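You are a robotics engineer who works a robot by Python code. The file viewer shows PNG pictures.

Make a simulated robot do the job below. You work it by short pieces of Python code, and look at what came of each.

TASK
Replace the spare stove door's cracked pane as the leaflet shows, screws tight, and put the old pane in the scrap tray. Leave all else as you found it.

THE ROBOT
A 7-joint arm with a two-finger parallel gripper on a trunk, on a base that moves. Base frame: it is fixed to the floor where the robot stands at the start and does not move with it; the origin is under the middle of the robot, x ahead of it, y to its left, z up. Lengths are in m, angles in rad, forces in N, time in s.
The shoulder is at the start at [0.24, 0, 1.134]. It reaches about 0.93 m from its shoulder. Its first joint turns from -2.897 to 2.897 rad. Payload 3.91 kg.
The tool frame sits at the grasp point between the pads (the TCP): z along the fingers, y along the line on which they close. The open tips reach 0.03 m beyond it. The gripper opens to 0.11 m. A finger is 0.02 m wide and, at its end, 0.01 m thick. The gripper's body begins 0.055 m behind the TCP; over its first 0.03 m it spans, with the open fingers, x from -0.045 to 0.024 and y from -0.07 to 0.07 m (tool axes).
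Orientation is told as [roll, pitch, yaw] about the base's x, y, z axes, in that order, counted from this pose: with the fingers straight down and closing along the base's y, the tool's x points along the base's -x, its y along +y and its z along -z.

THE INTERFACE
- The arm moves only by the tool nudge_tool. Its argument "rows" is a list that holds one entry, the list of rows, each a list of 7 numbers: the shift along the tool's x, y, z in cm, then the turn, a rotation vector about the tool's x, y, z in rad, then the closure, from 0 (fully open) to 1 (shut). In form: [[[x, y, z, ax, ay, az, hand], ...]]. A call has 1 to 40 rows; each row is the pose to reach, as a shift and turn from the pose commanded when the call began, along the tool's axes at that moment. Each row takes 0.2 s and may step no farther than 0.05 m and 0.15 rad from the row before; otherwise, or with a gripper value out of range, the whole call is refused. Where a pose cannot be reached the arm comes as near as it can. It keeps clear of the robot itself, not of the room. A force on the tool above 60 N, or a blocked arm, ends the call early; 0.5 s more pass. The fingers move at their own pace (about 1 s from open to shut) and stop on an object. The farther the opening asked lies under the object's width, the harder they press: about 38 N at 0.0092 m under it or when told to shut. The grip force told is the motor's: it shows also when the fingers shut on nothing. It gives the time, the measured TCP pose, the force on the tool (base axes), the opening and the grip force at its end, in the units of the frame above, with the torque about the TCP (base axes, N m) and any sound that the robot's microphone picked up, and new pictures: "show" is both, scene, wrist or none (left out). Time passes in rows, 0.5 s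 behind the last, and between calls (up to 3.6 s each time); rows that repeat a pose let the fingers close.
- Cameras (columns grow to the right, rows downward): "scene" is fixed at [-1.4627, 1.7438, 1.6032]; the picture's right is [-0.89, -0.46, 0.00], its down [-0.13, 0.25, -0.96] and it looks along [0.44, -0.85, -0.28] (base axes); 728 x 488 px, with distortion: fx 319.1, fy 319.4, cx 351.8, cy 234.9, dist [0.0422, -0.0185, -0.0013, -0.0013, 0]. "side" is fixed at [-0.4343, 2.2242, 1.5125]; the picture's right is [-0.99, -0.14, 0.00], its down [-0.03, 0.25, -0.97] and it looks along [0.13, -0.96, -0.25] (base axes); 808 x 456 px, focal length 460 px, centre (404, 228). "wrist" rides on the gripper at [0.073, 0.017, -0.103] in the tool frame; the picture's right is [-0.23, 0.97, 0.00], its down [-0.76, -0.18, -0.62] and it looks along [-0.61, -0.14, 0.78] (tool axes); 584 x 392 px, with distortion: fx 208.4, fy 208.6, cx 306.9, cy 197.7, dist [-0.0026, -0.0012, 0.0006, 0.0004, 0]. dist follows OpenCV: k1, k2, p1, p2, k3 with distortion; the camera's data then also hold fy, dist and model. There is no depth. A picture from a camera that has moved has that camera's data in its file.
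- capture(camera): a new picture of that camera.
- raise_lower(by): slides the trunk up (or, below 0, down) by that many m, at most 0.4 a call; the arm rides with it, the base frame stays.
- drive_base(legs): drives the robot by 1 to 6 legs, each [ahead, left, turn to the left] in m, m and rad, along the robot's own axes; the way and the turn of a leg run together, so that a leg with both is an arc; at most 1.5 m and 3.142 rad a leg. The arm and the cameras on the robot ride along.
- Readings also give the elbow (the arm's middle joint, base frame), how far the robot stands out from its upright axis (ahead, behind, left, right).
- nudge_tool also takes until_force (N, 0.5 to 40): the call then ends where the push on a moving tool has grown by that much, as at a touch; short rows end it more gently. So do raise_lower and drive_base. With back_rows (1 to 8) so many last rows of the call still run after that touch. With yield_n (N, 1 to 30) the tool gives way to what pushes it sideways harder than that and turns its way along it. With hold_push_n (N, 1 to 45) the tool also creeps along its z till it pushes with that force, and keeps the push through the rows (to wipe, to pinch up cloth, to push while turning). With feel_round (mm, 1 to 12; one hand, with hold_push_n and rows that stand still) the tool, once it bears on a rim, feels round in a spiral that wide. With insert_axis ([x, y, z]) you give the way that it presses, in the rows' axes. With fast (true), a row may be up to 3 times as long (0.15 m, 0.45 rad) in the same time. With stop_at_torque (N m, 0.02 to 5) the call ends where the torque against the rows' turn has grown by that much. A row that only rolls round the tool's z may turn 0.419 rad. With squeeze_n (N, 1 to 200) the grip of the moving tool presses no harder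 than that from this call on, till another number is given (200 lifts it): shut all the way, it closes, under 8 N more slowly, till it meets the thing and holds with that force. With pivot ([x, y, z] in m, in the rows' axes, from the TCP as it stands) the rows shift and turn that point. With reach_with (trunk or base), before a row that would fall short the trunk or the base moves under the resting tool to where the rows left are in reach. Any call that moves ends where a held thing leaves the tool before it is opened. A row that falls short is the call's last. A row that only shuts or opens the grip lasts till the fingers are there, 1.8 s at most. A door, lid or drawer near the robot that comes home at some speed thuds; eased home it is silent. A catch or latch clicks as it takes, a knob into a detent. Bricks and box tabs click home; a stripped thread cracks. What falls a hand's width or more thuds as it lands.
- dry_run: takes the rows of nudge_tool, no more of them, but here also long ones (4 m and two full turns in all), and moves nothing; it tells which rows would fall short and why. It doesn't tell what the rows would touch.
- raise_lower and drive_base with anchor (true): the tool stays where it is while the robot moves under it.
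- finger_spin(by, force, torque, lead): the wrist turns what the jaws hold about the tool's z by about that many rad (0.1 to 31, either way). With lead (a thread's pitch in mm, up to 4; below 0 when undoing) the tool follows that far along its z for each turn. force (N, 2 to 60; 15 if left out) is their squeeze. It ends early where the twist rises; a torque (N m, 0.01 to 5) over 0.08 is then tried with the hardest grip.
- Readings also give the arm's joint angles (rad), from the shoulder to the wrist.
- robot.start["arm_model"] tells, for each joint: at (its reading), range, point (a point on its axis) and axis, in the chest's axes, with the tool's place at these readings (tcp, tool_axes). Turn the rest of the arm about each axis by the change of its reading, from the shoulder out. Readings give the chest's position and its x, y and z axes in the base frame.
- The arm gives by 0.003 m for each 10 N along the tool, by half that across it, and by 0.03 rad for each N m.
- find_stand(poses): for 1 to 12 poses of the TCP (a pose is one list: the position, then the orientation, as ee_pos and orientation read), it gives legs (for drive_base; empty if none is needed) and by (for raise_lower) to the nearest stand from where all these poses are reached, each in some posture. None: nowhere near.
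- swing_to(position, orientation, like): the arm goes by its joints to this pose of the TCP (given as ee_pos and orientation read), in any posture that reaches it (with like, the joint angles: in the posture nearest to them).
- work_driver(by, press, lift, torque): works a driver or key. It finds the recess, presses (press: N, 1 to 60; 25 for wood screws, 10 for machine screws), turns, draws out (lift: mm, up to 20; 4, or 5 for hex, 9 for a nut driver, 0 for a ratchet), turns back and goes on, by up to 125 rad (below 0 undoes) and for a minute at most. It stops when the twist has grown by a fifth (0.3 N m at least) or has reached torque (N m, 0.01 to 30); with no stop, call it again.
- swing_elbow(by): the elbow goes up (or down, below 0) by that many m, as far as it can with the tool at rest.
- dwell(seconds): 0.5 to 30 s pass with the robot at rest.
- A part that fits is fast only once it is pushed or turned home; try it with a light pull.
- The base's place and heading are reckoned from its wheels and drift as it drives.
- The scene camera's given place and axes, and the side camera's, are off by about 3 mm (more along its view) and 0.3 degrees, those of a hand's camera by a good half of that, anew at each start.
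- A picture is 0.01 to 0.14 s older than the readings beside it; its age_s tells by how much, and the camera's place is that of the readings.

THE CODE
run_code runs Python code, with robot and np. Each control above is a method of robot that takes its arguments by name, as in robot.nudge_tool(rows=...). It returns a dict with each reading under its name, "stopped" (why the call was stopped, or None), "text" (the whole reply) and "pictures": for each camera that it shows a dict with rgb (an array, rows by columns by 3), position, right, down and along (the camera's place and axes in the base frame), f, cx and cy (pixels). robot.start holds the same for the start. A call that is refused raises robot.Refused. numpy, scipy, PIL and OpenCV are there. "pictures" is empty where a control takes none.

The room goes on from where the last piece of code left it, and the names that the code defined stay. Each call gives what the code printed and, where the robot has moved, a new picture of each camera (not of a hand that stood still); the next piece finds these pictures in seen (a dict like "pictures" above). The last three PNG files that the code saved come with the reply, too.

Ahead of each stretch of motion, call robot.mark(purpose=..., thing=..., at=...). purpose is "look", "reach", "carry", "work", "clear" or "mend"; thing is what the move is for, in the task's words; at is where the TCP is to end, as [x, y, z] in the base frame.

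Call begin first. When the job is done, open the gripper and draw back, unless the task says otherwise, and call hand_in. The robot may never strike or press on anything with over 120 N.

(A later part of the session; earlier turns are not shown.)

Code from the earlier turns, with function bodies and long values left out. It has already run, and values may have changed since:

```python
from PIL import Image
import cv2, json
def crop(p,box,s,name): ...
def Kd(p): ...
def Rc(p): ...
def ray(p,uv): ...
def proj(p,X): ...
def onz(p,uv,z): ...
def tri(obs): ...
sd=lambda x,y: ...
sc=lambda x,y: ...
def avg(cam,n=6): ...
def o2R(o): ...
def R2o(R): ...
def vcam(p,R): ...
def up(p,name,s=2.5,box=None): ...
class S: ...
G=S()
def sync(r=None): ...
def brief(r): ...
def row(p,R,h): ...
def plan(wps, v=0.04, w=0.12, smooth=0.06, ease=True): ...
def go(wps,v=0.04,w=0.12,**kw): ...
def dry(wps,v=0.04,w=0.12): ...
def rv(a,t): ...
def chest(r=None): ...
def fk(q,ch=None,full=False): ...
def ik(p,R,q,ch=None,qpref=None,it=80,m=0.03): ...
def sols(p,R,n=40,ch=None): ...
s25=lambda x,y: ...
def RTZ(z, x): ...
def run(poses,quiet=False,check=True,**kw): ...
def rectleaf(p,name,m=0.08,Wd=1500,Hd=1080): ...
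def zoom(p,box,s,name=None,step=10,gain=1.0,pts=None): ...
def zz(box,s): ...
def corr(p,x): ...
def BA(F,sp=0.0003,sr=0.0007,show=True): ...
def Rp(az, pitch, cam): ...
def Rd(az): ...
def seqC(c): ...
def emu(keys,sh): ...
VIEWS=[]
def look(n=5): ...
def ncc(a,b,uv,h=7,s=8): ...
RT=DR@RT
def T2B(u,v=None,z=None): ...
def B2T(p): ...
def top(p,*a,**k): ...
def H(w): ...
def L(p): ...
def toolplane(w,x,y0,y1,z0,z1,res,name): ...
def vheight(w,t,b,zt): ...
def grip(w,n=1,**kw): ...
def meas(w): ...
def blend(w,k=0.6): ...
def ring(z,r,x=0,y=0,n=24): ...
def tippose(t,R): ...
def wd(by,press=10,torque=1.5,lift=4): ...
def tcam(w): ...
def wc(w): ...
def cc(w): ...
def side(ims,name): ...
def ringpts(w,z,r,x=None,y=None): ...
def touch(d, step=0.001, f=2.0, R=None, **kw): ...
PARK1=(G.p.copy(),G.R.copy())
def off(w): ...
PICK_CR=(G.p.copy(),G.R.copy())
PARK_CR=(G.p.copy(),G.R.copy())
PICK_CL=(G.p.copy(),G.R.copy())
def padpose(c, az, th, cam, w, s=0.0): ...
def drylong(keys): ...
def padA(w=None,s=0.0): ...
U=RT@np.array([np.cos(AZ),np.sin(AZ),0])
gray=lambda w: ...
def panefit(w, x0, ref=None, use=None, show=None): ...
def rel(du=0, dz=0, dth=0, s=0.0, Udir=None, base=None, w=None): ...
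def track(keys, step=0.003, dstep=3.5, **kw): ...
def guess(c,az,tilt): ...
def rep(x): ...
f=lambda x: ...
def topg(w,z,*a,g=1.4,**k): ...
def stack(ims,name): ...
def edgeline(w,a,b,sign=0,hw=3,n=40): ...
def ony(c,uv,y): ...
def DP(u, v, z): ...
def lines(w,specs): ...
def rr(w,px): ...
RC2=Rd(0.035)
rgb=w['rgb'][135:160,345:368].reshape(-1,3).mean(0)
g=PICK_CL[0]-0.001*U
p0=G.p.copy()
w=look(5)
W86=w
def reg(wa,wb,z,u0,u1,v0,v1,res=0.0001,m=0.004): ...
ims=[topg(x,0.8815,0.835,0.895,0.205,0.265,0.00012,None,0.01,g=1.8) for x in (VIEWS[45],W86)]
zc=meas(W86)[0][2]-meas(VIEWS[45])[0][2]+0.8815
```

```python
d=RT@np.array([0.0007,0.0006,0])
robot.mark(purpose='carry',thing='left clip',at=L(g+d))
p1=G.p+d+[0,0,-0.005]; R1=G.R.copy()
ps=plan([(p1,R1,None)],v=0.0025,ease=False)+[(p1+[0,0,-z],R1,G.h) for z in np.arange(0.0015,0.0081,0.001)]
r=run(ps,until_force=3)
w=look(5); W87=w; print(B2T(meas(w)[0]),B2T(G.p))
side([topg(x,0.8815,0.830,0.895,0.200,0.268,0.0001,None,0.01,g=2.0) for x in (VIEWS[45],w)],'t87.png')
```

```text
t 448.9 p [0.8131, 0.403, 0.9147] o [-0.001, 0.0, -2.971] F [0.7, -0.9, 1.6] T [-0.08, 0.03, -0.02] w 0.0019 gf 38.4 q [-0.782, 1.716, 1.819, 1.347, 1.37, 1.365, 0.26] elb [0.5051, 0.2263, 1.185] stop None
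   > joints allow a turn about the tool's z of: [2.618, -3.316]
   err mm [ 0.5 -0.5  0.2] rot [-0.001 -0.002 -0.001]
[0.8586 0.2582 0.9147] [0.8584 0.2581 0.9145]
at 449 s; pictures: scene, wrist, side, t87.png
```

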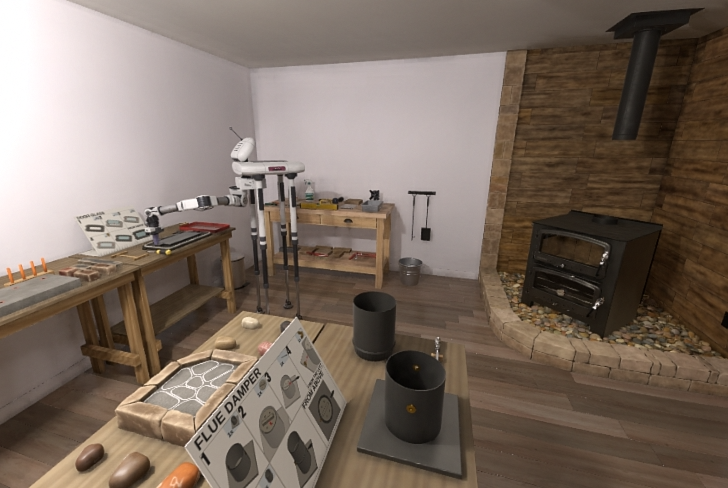

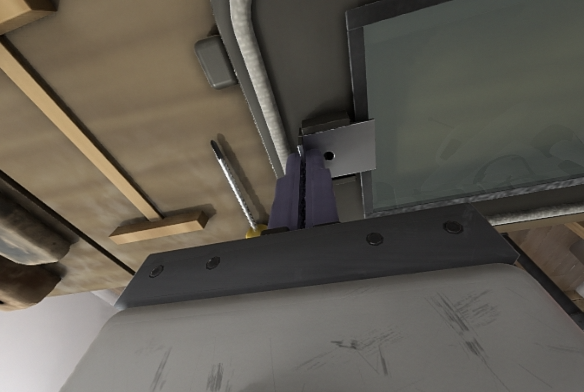

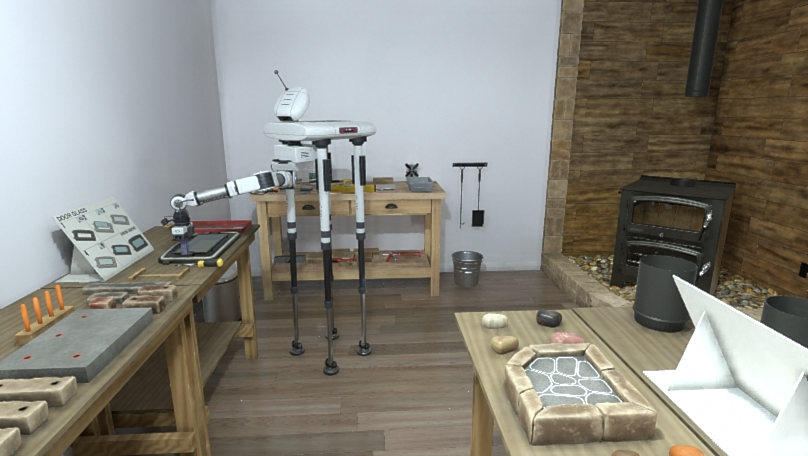

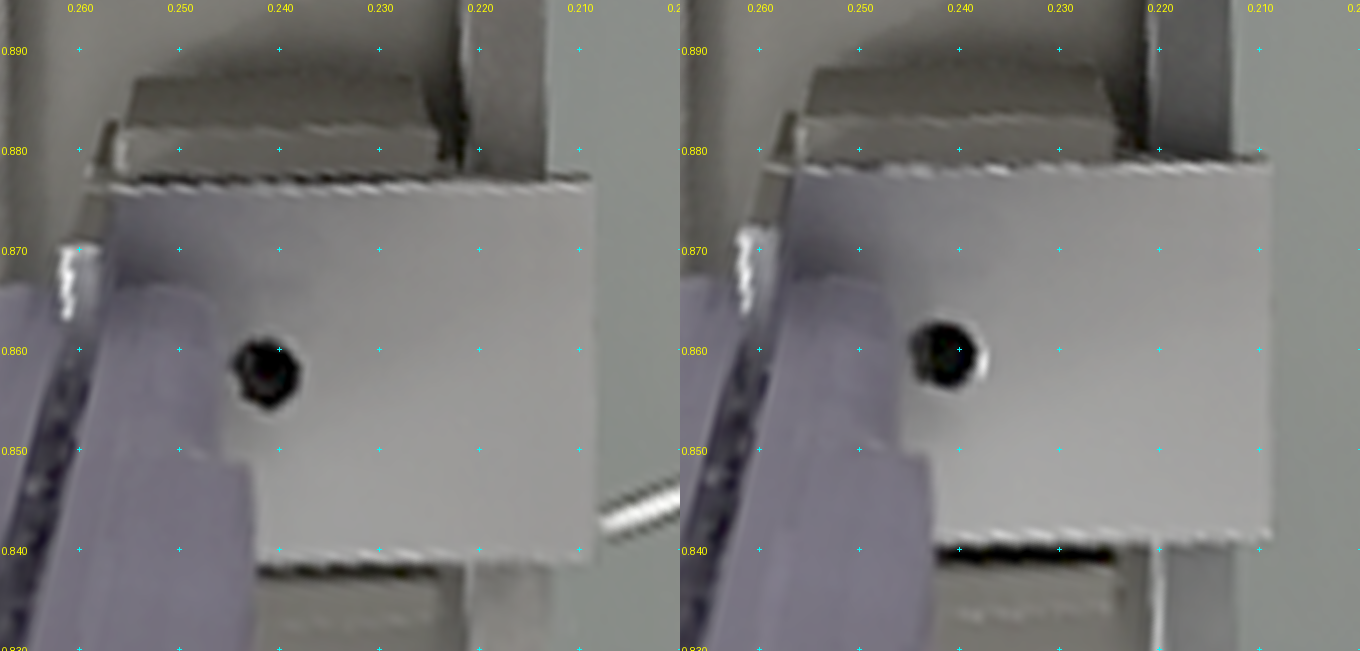

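```python
p1=G.p+RT@np.array([-0.0007,-0.0003,0.0])
robot.mark(purpose='clear',thing='left clip',at=L(p1+[0,0,0.03]))
r=run([(p1,G.R,G.h),(p1,G.R,H(0.016))],check=False)
w=look(5); W88=w; print(B2T(meas(w)[0]))
side([topg(x,0.8815,0.830,0.895,0.200,0.268,0.0001,None,0.01,g=2.0) for x in (VIEWS[44],w)],'t88.png')
g=PARK_CR[0]
robot.mark(purpose='reach',thing='right clip',at=L(g))
r=go([(G.p+[0,0,0.028],None,None),(T2B(0.90,0.15,0.957),None,H(0.018)),(g+[0,0,0.055],PARK_CR[1],None),(g+[0,0,0.022],None,None)],v=0.032)
w=look(5); W89=w; print(B2T(meas(w)[0]))
side([topg(x,0.868,1.02,1.09,-0.16,-0.08,0.00012,None,0.01) for x in (VIEWS[42],w)],'t89.png')
```

```text
t 449.6 p [0.812, 0.4033, 0.9134] o [-0.001, -0.002, -2.971] F [0.0, -0.3, 0.0] T [-0.02, 0.01, 0.01] w 0.0159 gf 0.1 q [-0.784, 1.716, 1.82, 1.349, 1.37, 1.365, 0.258] elb [0.5051, 0.2263, 1.185] stop None
   > joints allow a turn about the tool's z of: [2.618, -3.316]
   err mm [ 0.   0.2 -1.1] rot [-0.001  0.    -0.001]
[0.8574 0.2578 0.9138]
t 453.4 p [1.0709, 0.0466, 0.9061] o [0.004, -0.002, -2.964] F [1.1, 0.2, -0.4] T [0.01, -0.02, 0.04] w 0.0189 gf 0.1 q [-0.096, 1.737, 1.831, 1.515, 1.381, 1.321, -0.595] elb [0.7356, 0.1572, 1.1931] stop None
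   > joints allow a turn about the tool's z of: [3.491, -2.443]
   err mm [ 0.1 -1.8 -1.4] rot [-0.003  0.002  0.002]
[ 1.0559 -0.1356  0.9067]
at 453 s; pictures: scene, wrist, side, t88.png, t89.png
```

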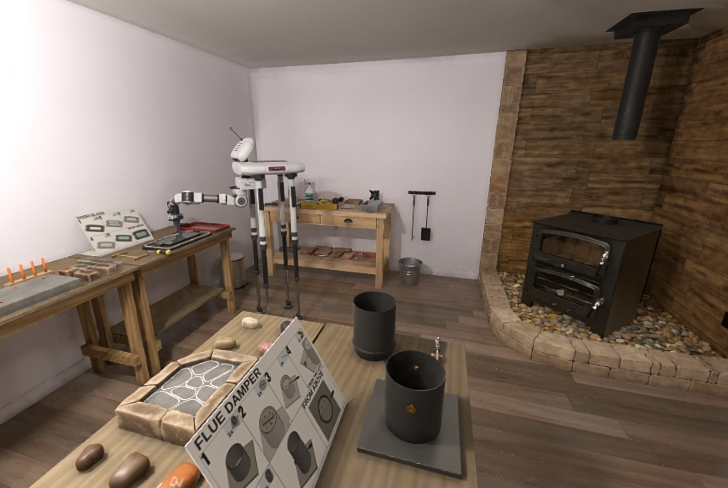

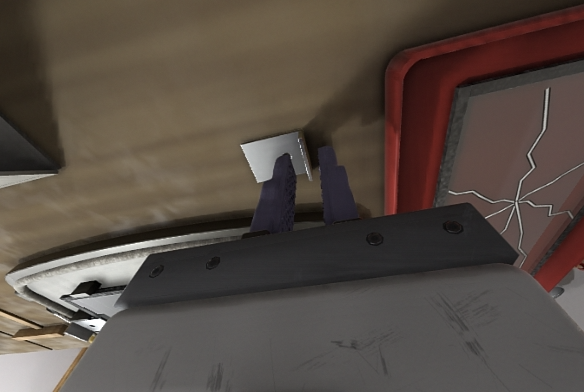

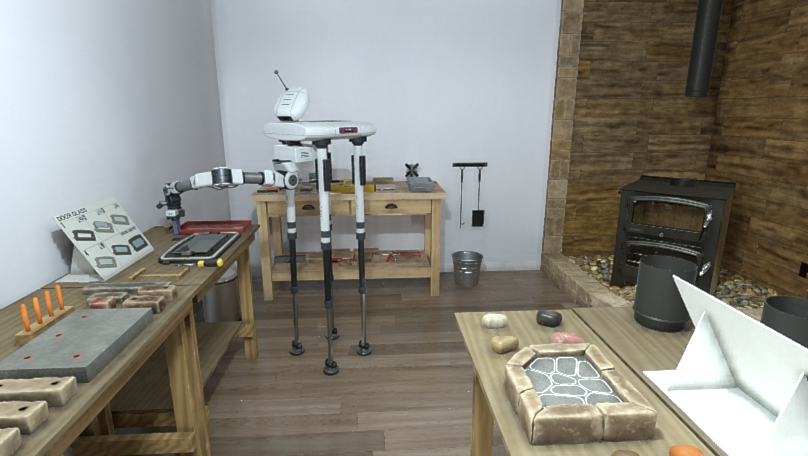

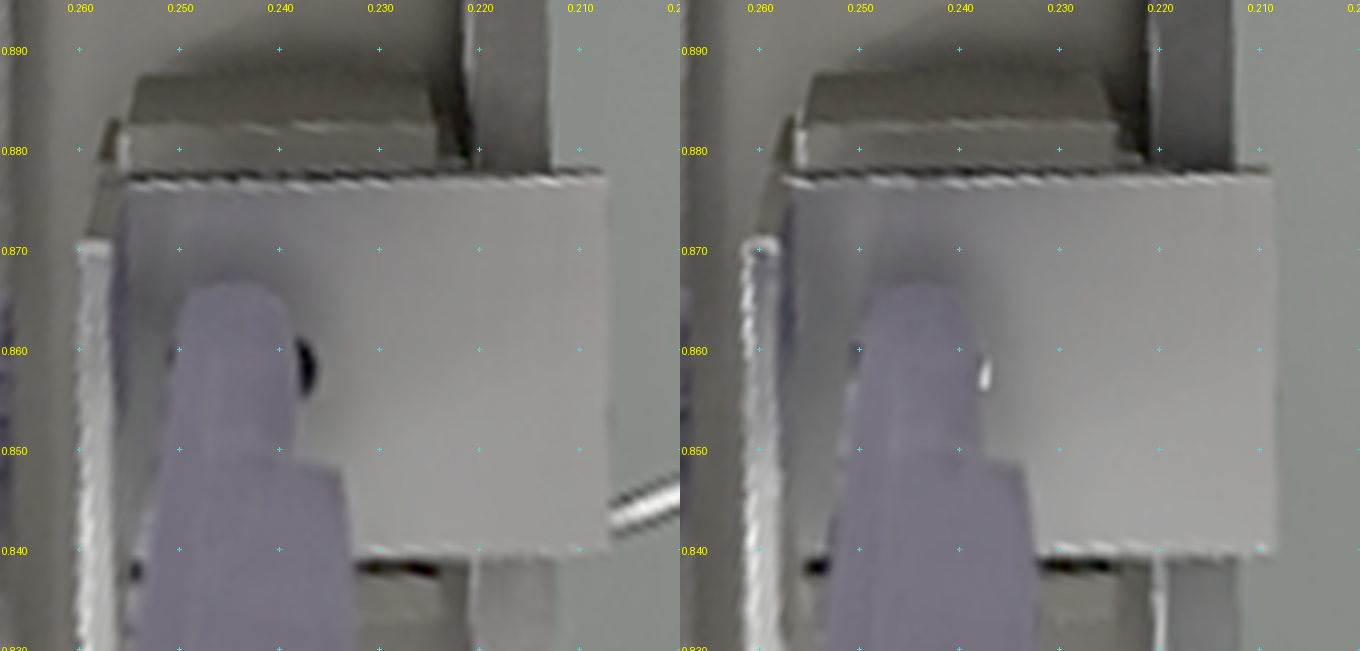

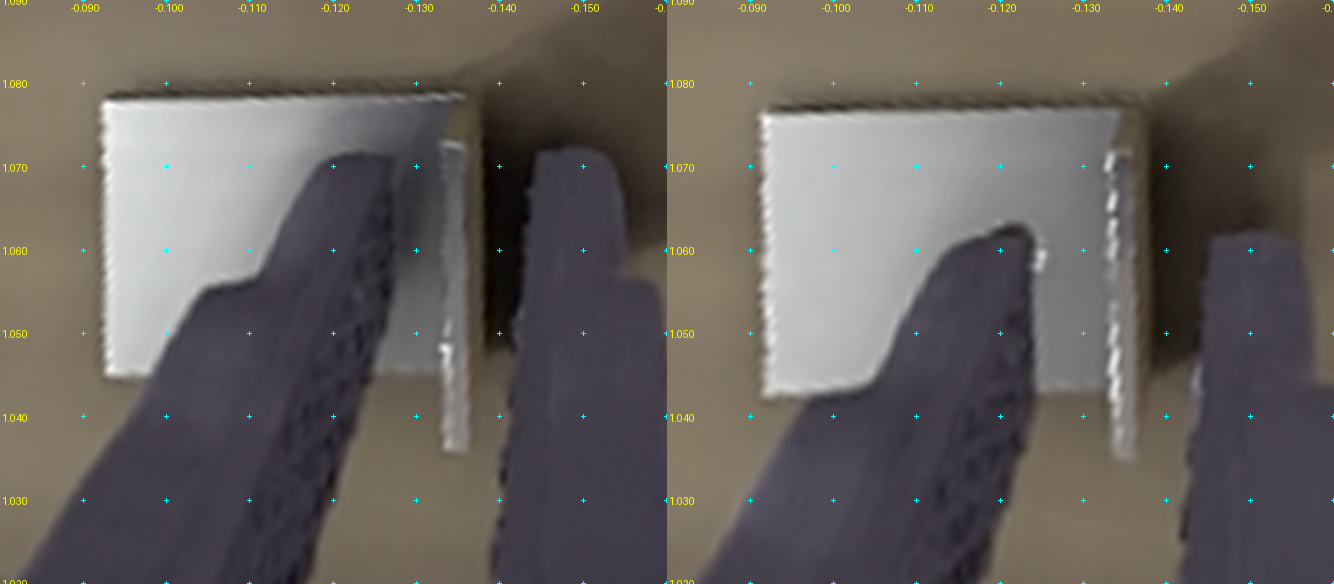

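```python
r=go([(PARK_CR[0],None,None)],v=0.007)
r=grip(0.0,1)
w=look(5); W90=w
side([zoom(x,(220,110,340,205),6,gain=1.3) for x in (VIEWS[41],w)],'z90.png')
assert 0.0012<r['grip_width']<0.0035
g=PICK_CR[0]; p0=G.p.copy()
robot.mark(purpose='carry',thing='right clip',at=L(g))
r=go([(p0+[0,0,0.035],None,None),(p0-0.03*U+[0,0,0.06],None,None),(g+[0,0,0.033],PICK_CR[1],None),(g+[0,0,0.0125],None,None)],v=0.028)
w=look(5); W91=w; print(B2T(G.p),B2T(meas(w)[0]),B2T(meas(VIEWS[38])[0]))
print(reg(VIEWS[38],W91,0.8815,0.882,0.896,-0.142,-0.098))
ims=[topg(x,0.8815,0.835,0.900,-0.145,-0.08,0.00013,None,0.01,g=1.8) for x in (VIEWS[38],W91)]
zc=meas(W91)[0][2]-meas(VIEWS[38])[0][2]+0.8815
ims.append(topg(W91,zc,0.835,0.900,-0.145,-0.08,0.00013,None,0.01,g=1.8))
side(ims,'t91.png')
side([Image.fromarray(x['rgb']).crop((100,0,480,260)).resize((760,520),Image.LANCZOS) for x in (VIEWS[39],w)],'w91.png')
```

```text
t 454.7 p [1.0699, 0.0478, 0.8847] o [0.004, 0.0, -2.964] F [0.3, -0.6, -1.0] T [0.02, -0.02, -0.02] w 0.0189 gf 0.1 q [-0.094, 1.709, 1.857, 1.511, 1.405, 1.293, -0.599] elb [0.7378, 0.1603, 1.1788] stop None
   > joints allow a turn about the tool's z of: [3.491, -2.443]
   err mm [-0.9 -0.6 -0.8] rot [-0.003 -0.     0.002]
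t 455.5 p [1.0704, 0.048, 0.8844] o [0.004, 0.0, -2.964] F [0.7, -0.7, -0.1] T [-0.01, -0.02, -0.02] w 0.0021 gf 38.2 q [-0.093, 1.707, 1.857, 1.508, 1.405, 1.295, -0.595] elb [0.7367, 0.1609, 1.1833] stop None
   > mean force: [0.37, -0.25, 0.09]
   > joints allow a turn about the tool's z of: [3.491, -2.443]
   err mm [-0.4 -0.4 -1.1] rot [-0.003 -0.     0.002]
t 458.2 p [0.8803, 0.0154, 0.9284] o [0.008, -0.002, -2.963] F [0.2, -0.4, -1.4] T [-0.01, 0.03, -0.02] w 0.0021 gf 37.8 q [-0.529, 1.885, 1.761, 2.225, 1.422, 1.229, -0.864] elb [0.5981, 0.2043, 1.2455] stop None
   > joints allow a turn about the tool's z of: [3.84, -2.094]
   err mm [-1.7 -0.4  0.5] rot [-0.008  0.002  0.004]
[ 0.8646 -0.1357  0.9279] [ 0.8629 -0.1356  0.9287] [ 0.8653 -0.1356  0.9152]
(array([-0.0007, -0.0006]), np.float32(0.89759374))
at 458 s; pictures: scene, wrist, side, z90.png, t91.png, w91.png
```

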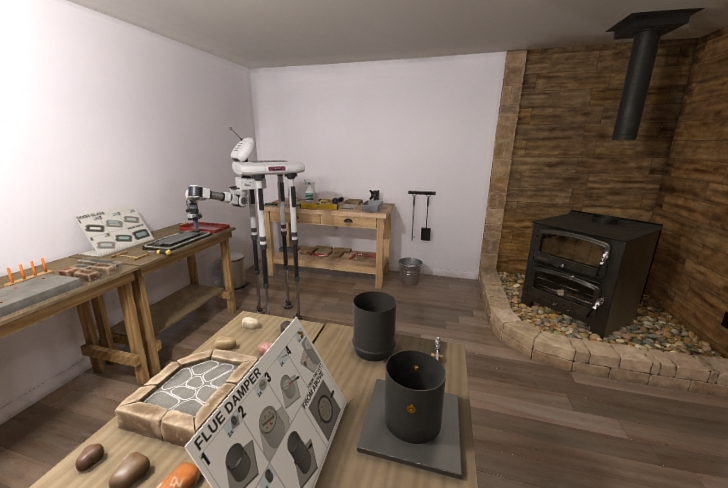

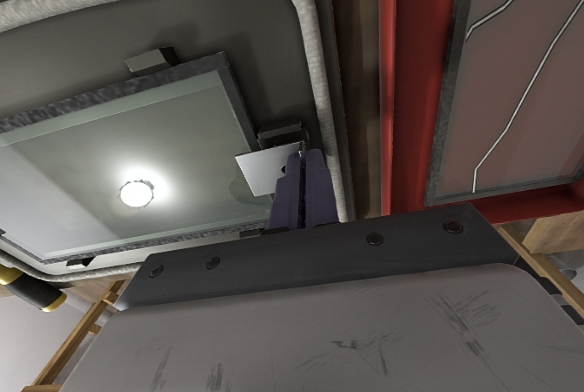

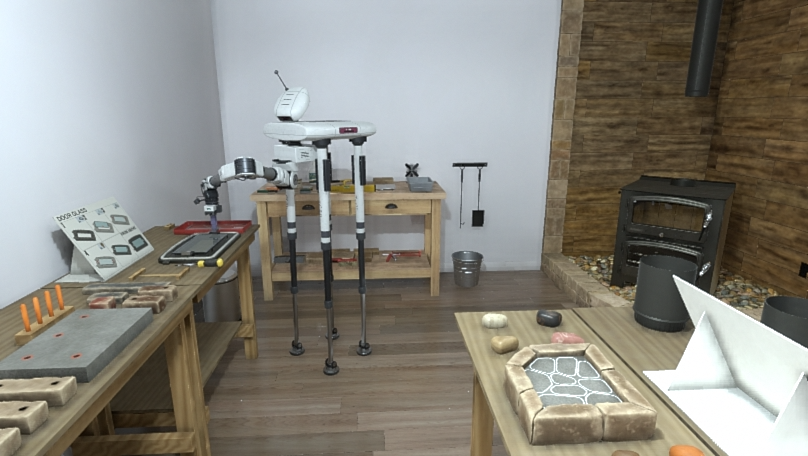

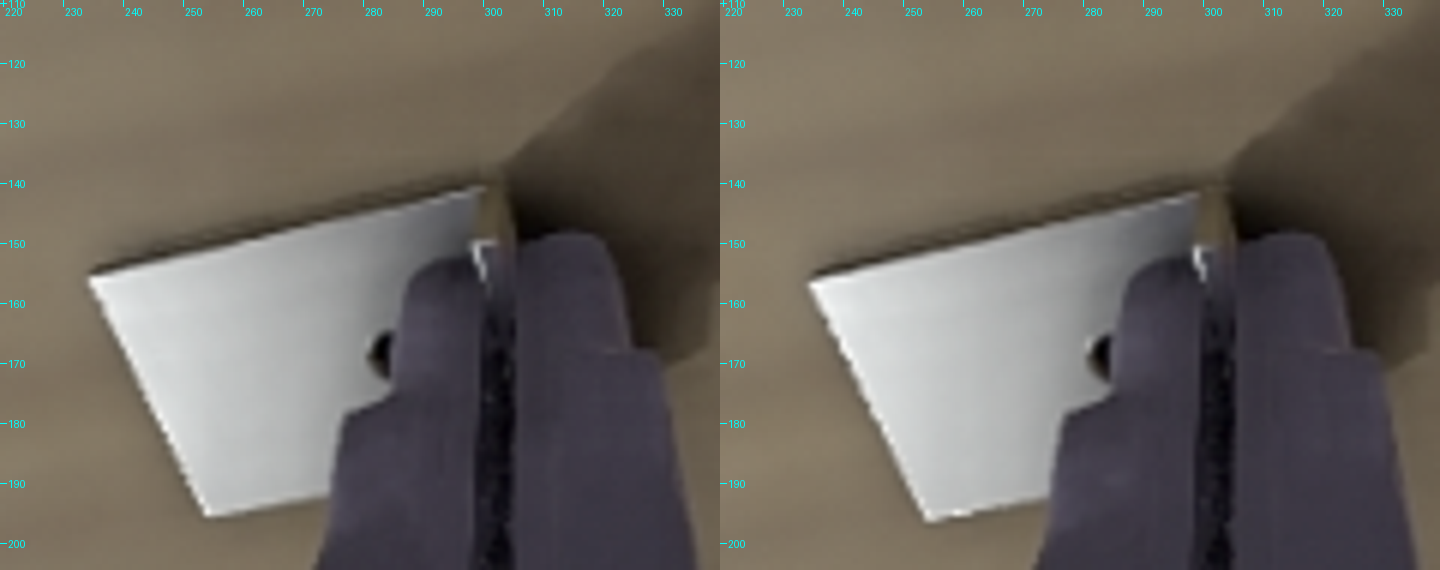

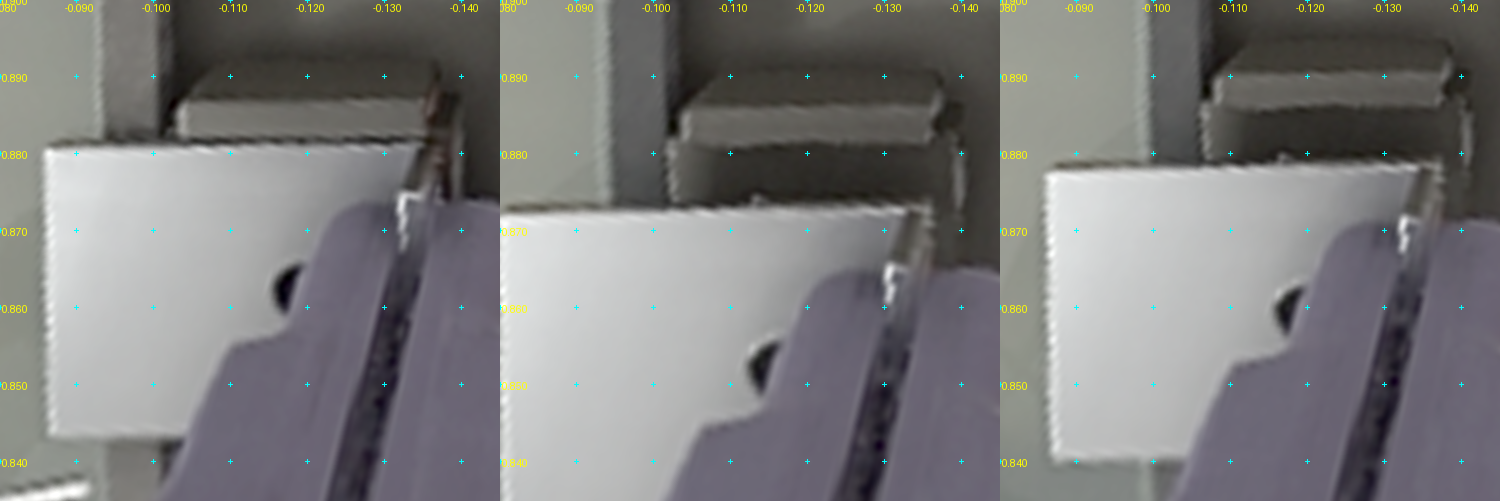

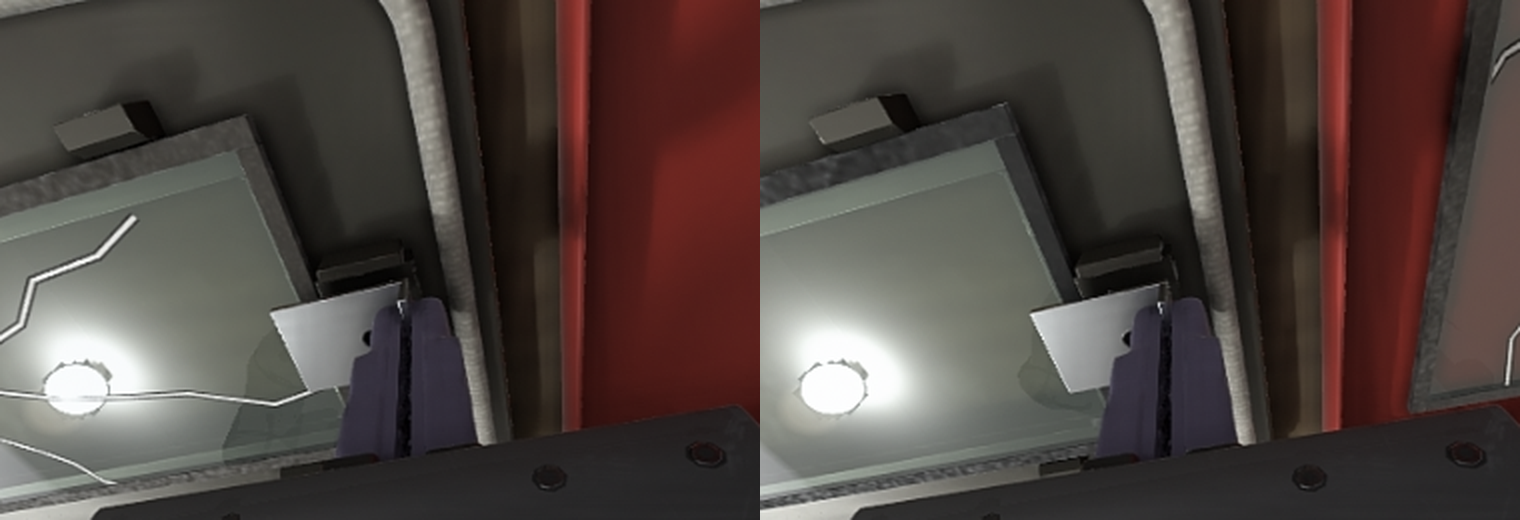

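```python
d=RT@np.array([0.0013,-0.0006,0])
robot.mark(purpose='carry',thing='right clip',at=L(g+d))
p1=G.p+d+[0,0,-0.006]; R1=G.R.copy()
ps=plan([(p1,R1,None)],v=0.003,ease=False)+[(p1+[0,0,-z],R1,G.h) for z in np.arange(0.0015,0.0081,0.001)]
r=run(ps,until_force=3)
w=look(5); W92=w; print(B2T(meas(w)[0]),B2T(G.p))
side([topg(x,0.8815,0.835,0.900,-0.145,-0.08,0.00013,None,0.01,g=1.8) for x in (VIEWS[37],VIEWS[38],w)],'t92.png')
```

```text
t 460.6 p [0.8819, 0.0153, 0.9161] o [0.008, -0.002, -2.963] F [0.9, -0.2, -0.5] T [0.02, 0.05, -0.01] w 0.0021 gf 37.8 q [-0.513, 1.868, 1.794, 2.22, 1.454, 1.215, -0.874] elb [0.5993, 0.2108, 1.2439] stop None
   > joints allow a turn about the tool's z of: [3.84, -2.094]
   err mm [-1.5 -0.1  1.7] rot [-0.008  0.002  0.004]
[ 0.8647 -0.1359  0.9157] [ 0.8659 -0.1363  0.9144]
at 461 s; pictures: scene, wrist, side, t92.png
```

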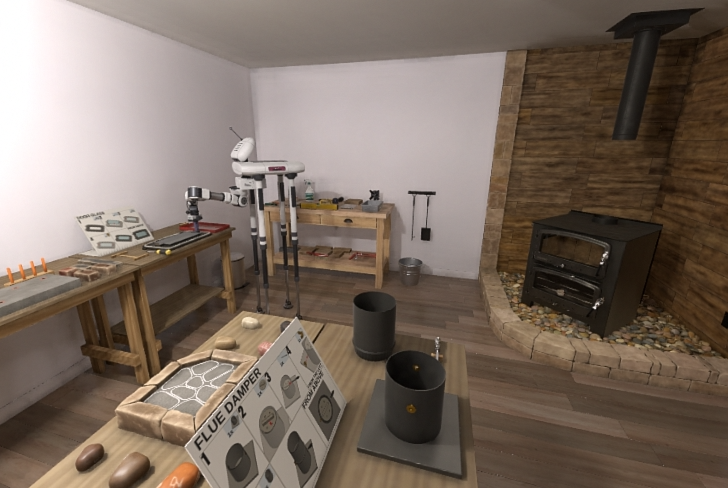

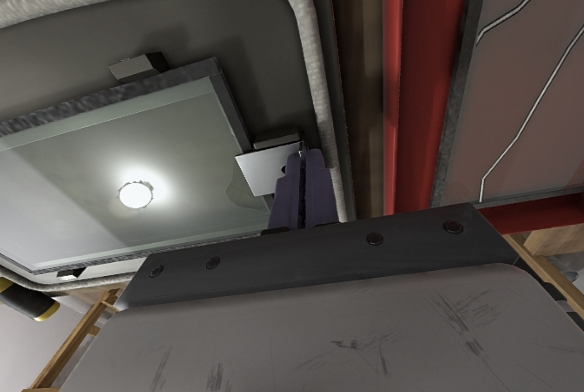

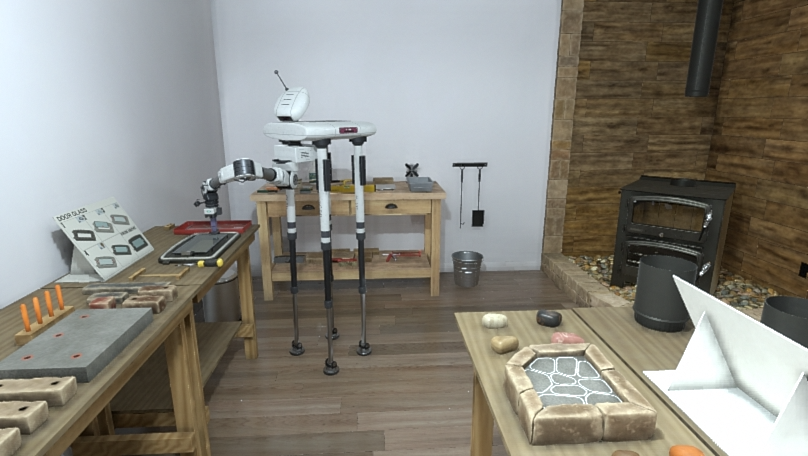

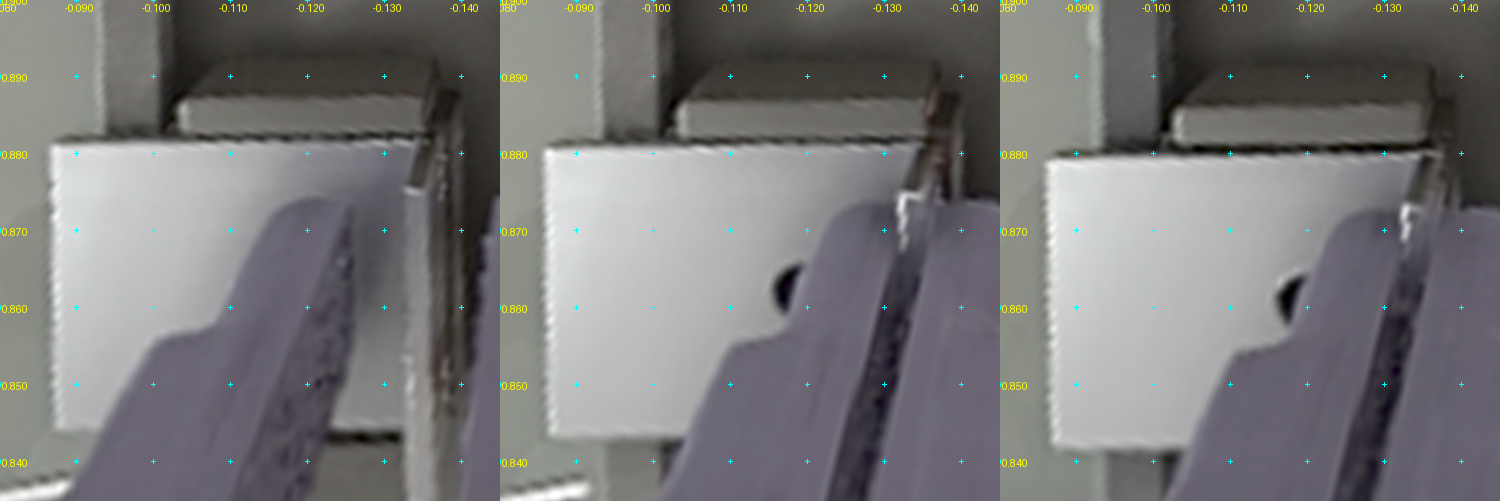

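```python
p1=G.p+RT@np.array([0.0007,0.0,-0.0008])
robot.mark(purpose='clear',thing='right clip',at=L(p1+[0,0,0.03]))
r=run([(p1,G.R,G.h),(p1,G.R,H(0.017))],check=False)
w=look(5); W93=w; print(B2T(meas(w)[0]))
side([topg(x,0.8815,0.835,0.900,-0.145,-0.08,0.0001,None,0.01,g=1.8) for x in (VIEWS[37],w)],'t93.png')
g=PARK1[0]
robot.mark(purpose='reach',thing='right screw',at=L(g))
r=go([(G.p+[0,0,0.03],None,None),(T2B(0.90,-0.157,0.96),Rd(0.17),H(0.02)),(g+[0,0,0.05],PARK1[1],None),(g+[0,0,0.018],None,None)],v=0.032)
w=look(5); W94=w; print(B2T(meas(w)[0]))
side([zoom(x,(270,120,350,200),7,gain=1.3) for x in (VIEWS[35],w)],'z94.png')
topg(w,0.876,1.16,1.22,-0.385,-0.295,0.0001,'t94.png',0.01)
```

```text
t 461.4 p [0.8827, 0.016, 0.9139] o [0.005, 0.001, -2.963] F [0.3, 0.1, -0.3] T [0.0, 0.0, -0.02] w 0.017 gf 0.1 q [-0.51, 1.866, 1.798, 2.215, 1.456, 1.213, -0.874] elb [0.6025, 0.2085, 1.2399] stop None
   > joints allow a turn about the tool's z of: [3.84, -2.094]
   err mm [-1.4  0.5  0.3] rot [-0.004 -0.     0.004]
[ 0.8662 -0.136   0.9138]
t 465.3 p [1.2307, -0.1146, 0.9198] o [-0.001, -0.004, -1.407] F [-0.1, -0.9, 0.1] T [0.0, -0.01, 0.01] w 0.02 gf 0.1 q [0.602, 1.653, 1.883, 0.686, 1.271, 1.44, -2.033] elb [0.8783, -0.0419, 1.1617] stop None
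   > joints allow a turn about the tool's z of: [5.061, -1.047]
   err mm [-1.1 -0.3  1.2] rot [-0.004  0.     0.002]
[ 1.188  -0.3212  0.9191]
at 465 s; pictures: scene, wrist, side, t93.png, z94.png, t94.png
```

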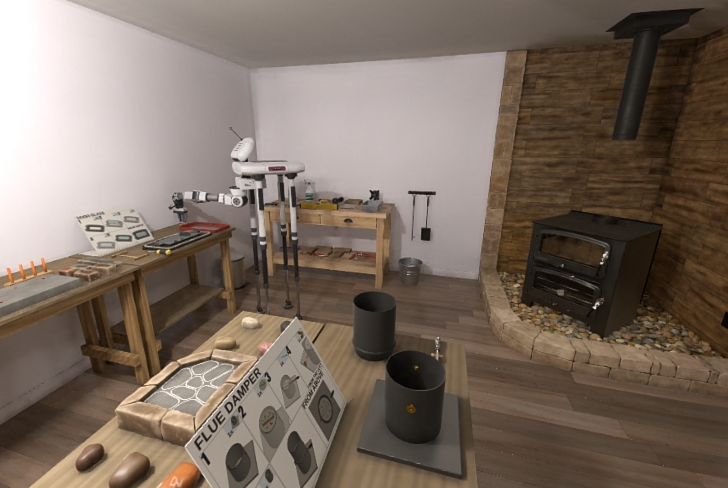

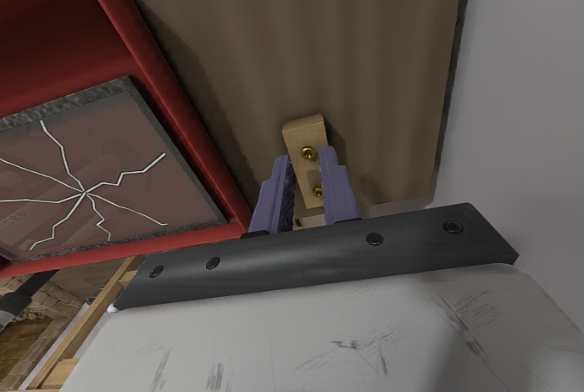

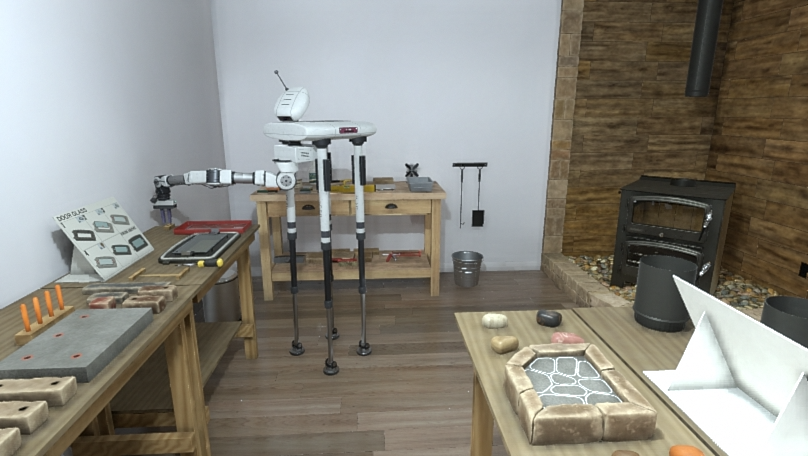

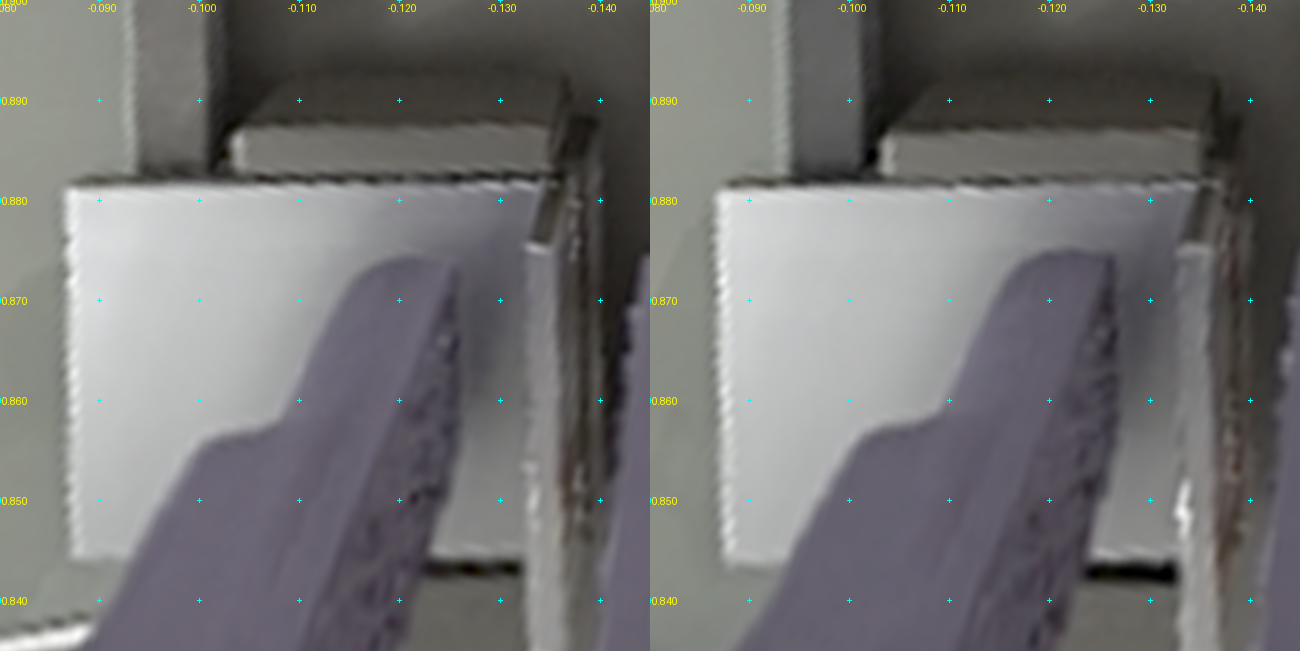

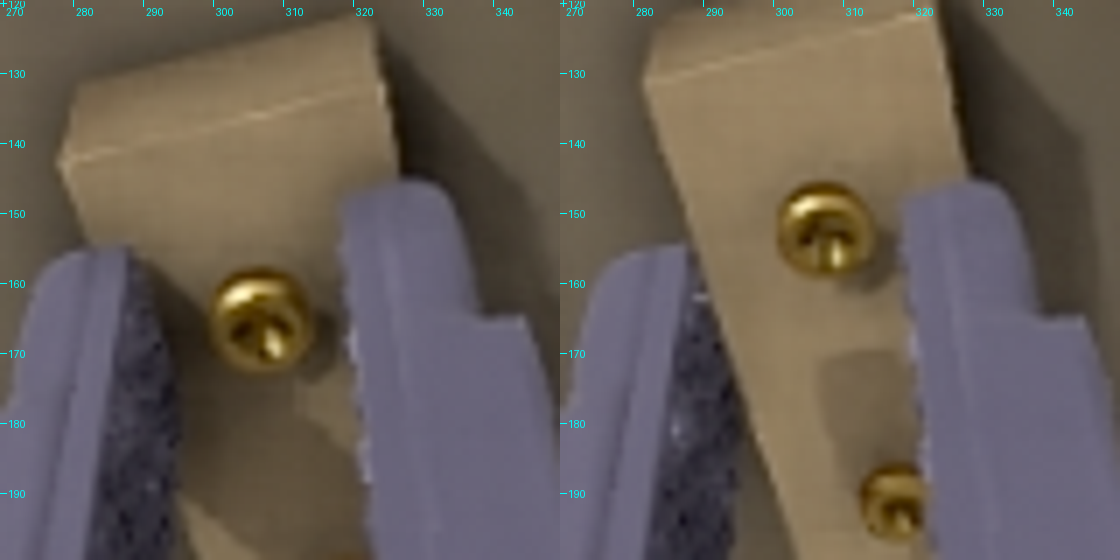

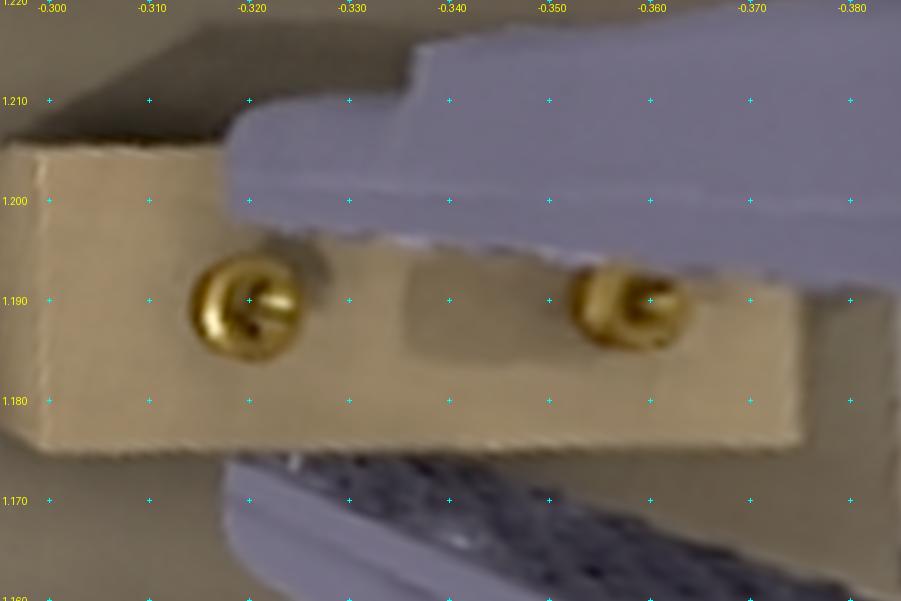

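```python
g=PARK1[0]+RT@np.array([0.0005,-0.0002,0])
r=go([(g,None,None)],v=0.006)
r=grip(0.0,1,squeeze_n=20)
w=look(5); W95=w; print(B2T(meas(w)[0]))
side([zoom(x,(280,135,335,190),10,gain=1.3) for x in (VIEWS[34],w)],'z95.png')
assert 0.008<r['grip_width']<0.011
g=T2B(0.8625,-0.1193,0.914); p0=G.p.copy()
robot.mark(purpose='carry',thing='right screw',at=L(g))
ps=[(p0+[0,0,z],G.R,G.h) for z in (0.003,0.009)]
sv=G.p.copy(); G.p=ps[-1][0]
ps+=plan([(p0+[0,0,0.035],None,None),(T2B(1.15,-0.297,0.958),None,None),(g+[0,0,0.045],None,None),(g+[0,0,0.018],None,None)],v=0.03); G.p=sv
r=run(ps)
w=look(5); W96=w; print(B2T(meas(w)[0]))
side([zoom(x,(275,120,340,185),10,gain=1.3) for x in (VIEWS[31],w)],'z96.png')
```

```text
t 466.6 p [1.2319, -0.1146, 0.9013] o [-0.001, -0.004, -1.407] F [0.0, -0.5, 0.1] T [-0.02, -0.02, -0.03] w 0.02 gf 0.0 q [0.609, 1.625, 1.89, 0.67, 1.279, 1.417, -2.026] elb [0.8799, -0.0459, 1.1506] stop None
   > joints allow a turn about the tool's z of: [5.061, -1.047]
   err mm [-0.4 -0.2  0.7] rot [-0.004  0.     0.002]
t 467.5 p [1.2319, -0.1146, 0.9012] o [-0.001, -0.004, -1.407] F [0.1, 0.0, 0.4] T [-0.02, 0.0, -0.02] w 0.0096 gf 14.1 q [0.609, 1.625, 1.892, 0.67, 1.279, 1.417, -2.026] elb [0.8799, -0.0459, 1.1506] stop None
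   > mean force: [-0.01, -0.04, -0.04]
   > joints allow a turn about the tool's z of: [5.061, -1.047]
   err mm [-0.4 -0.2  0.6] rot [-0.004  0.     0.002]
[ 1.189  -0.3211  0.901 ]
t 471.6 p [0.8785, 0.0313, 0.9326] o [-0.001, -0.005, -1.407] F [0.2, -0.6, -0.1] T [0.03, 0.0, -0.01] w 0.0089 gf 23.7 q [-0.574, 1.836, 1.719, 2.213, 1.436, 1.293, -2.379] elb [0.5797, 0.2156, 1.2322] stop None
   > joints allow a turn about the tool's z of: [5.411, -0.698]
   err mm [ 1.2 -0.4  0.6] rot [-0.005  0.     0.002]
[ 0.8639 -0.1205  0.933 ]
at 472 s; pictures: scene, wrist, side, z95.png, z96.png
```

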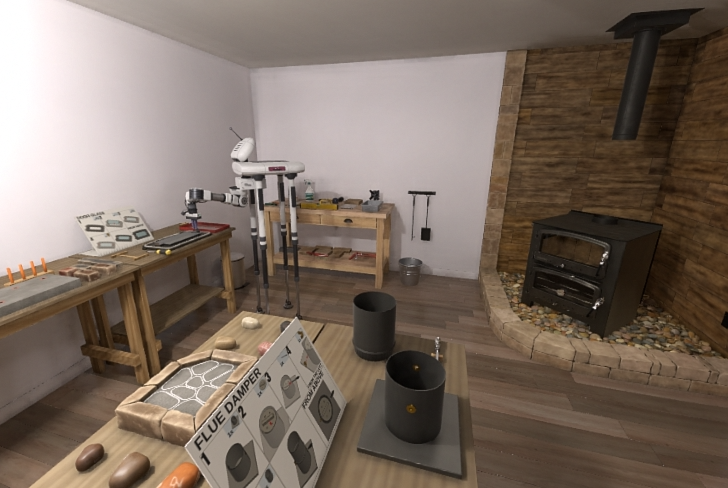

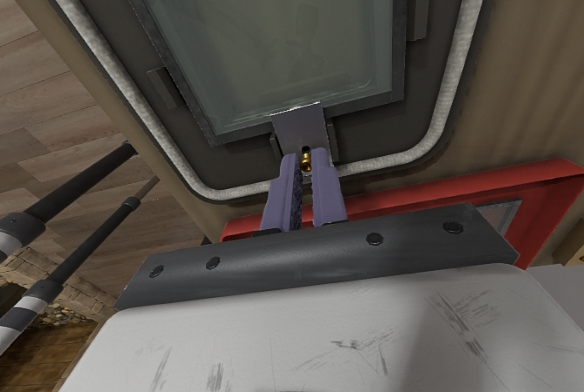

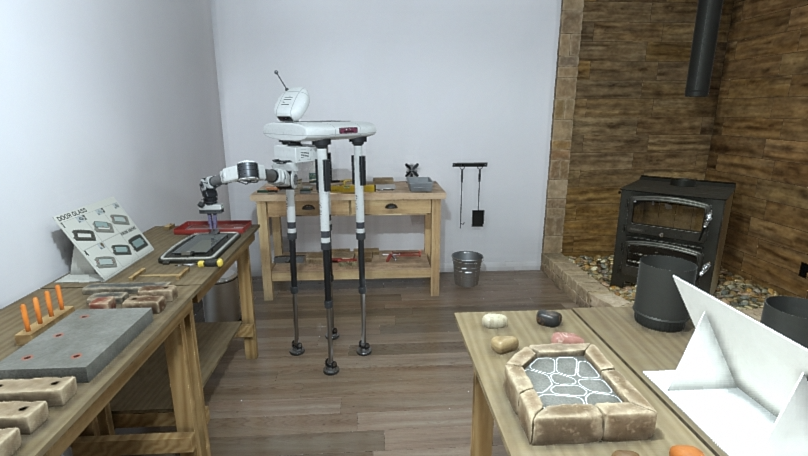

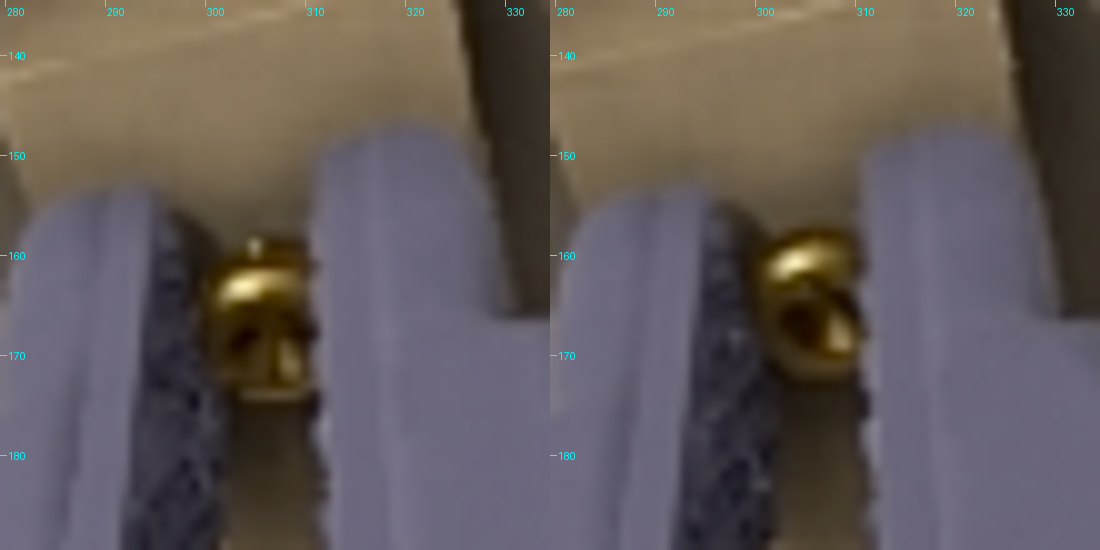

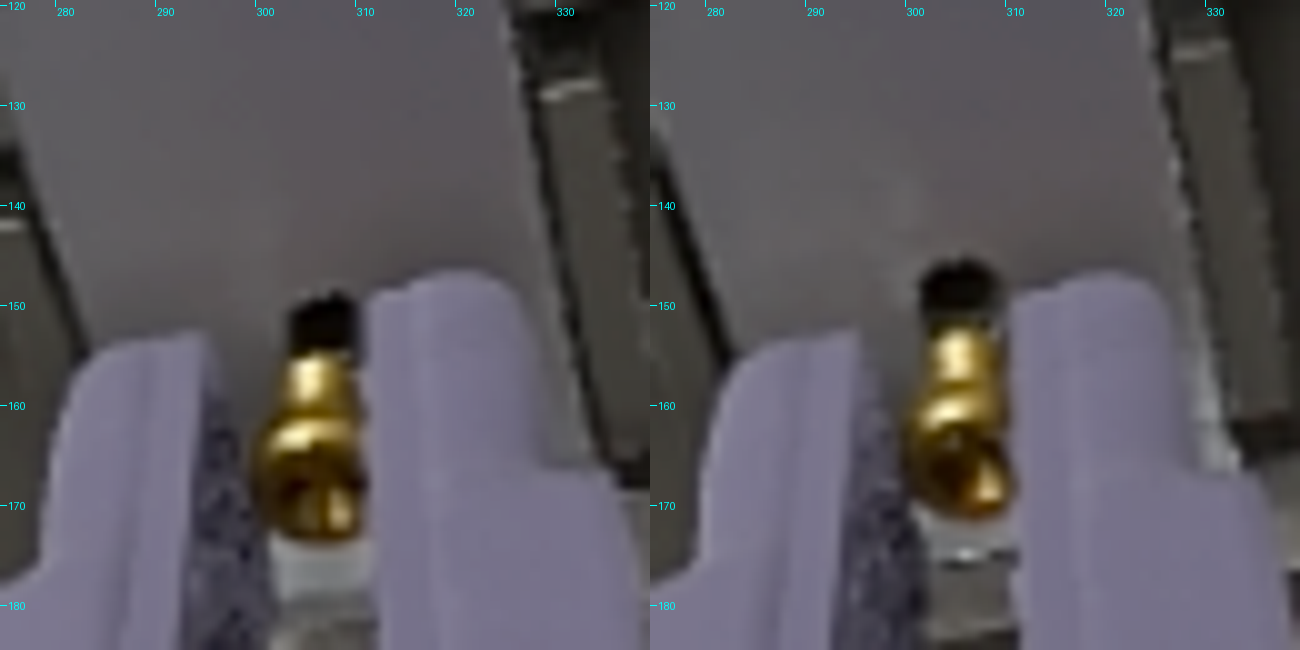

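```python
def tipc(w,px,z=0.0395):
    c=tcam(w); e=onz(c,px,z); d=c['position'][:2]-e[:2]; d/=np.linalg.norm(d); return np.r_[e[:2]-0.0025*d,z]
for w_,tp,hp_ in ((VIEWS[31],(305.9,154.5),(307.2,152.0)),(W96,(305.6,152.0),(305.5,148.7))):
    p,R=meas(w_); t=tipc(w_,tp); h=onz(wc(w_),hp_,0.8815); print(t,B2T(p+R@t),B2T(h))
t=tipc(W96,(305.6,152.0)); p,R=meas(W96)
h=onz(wc(W96),(305.5,148.7),0.8815); ht=R.T@(h-p)
pp=np.vstack([ringpts(W96,t[2],0.0025,t[0],t[1]),ringpts(W96,t[2]-0.010,0.0048,t[0],t[1]),ringpts(W96,t[2]-0.0135,0.0042,t[0],t[1]),ringpts(W96,ht[2],0.00325,ht[0],ht[1])])
side([zoom(W96,(290,138,322,178),20,gain=1.8,step=5),zoom(W96,(290,138,322,178),20,gain=1.8,pts=pp,step=5)],'z96.png')
print(B2T(G.p))
```

```text
[-0.0003 -0.0003  0.0395] [ 0.862  -0.1173  0.8934] [ 0.8627 -0.1188  0.8815]
[ 0.0018 -0.0001  0.0395] [ 0.8637 -0.1189  0.8935] [ 0.8635 -0.1195  0.8815]
[ 0.8625 -0.1193  0.932 ]
at 472 s; pictures: z96.png
```

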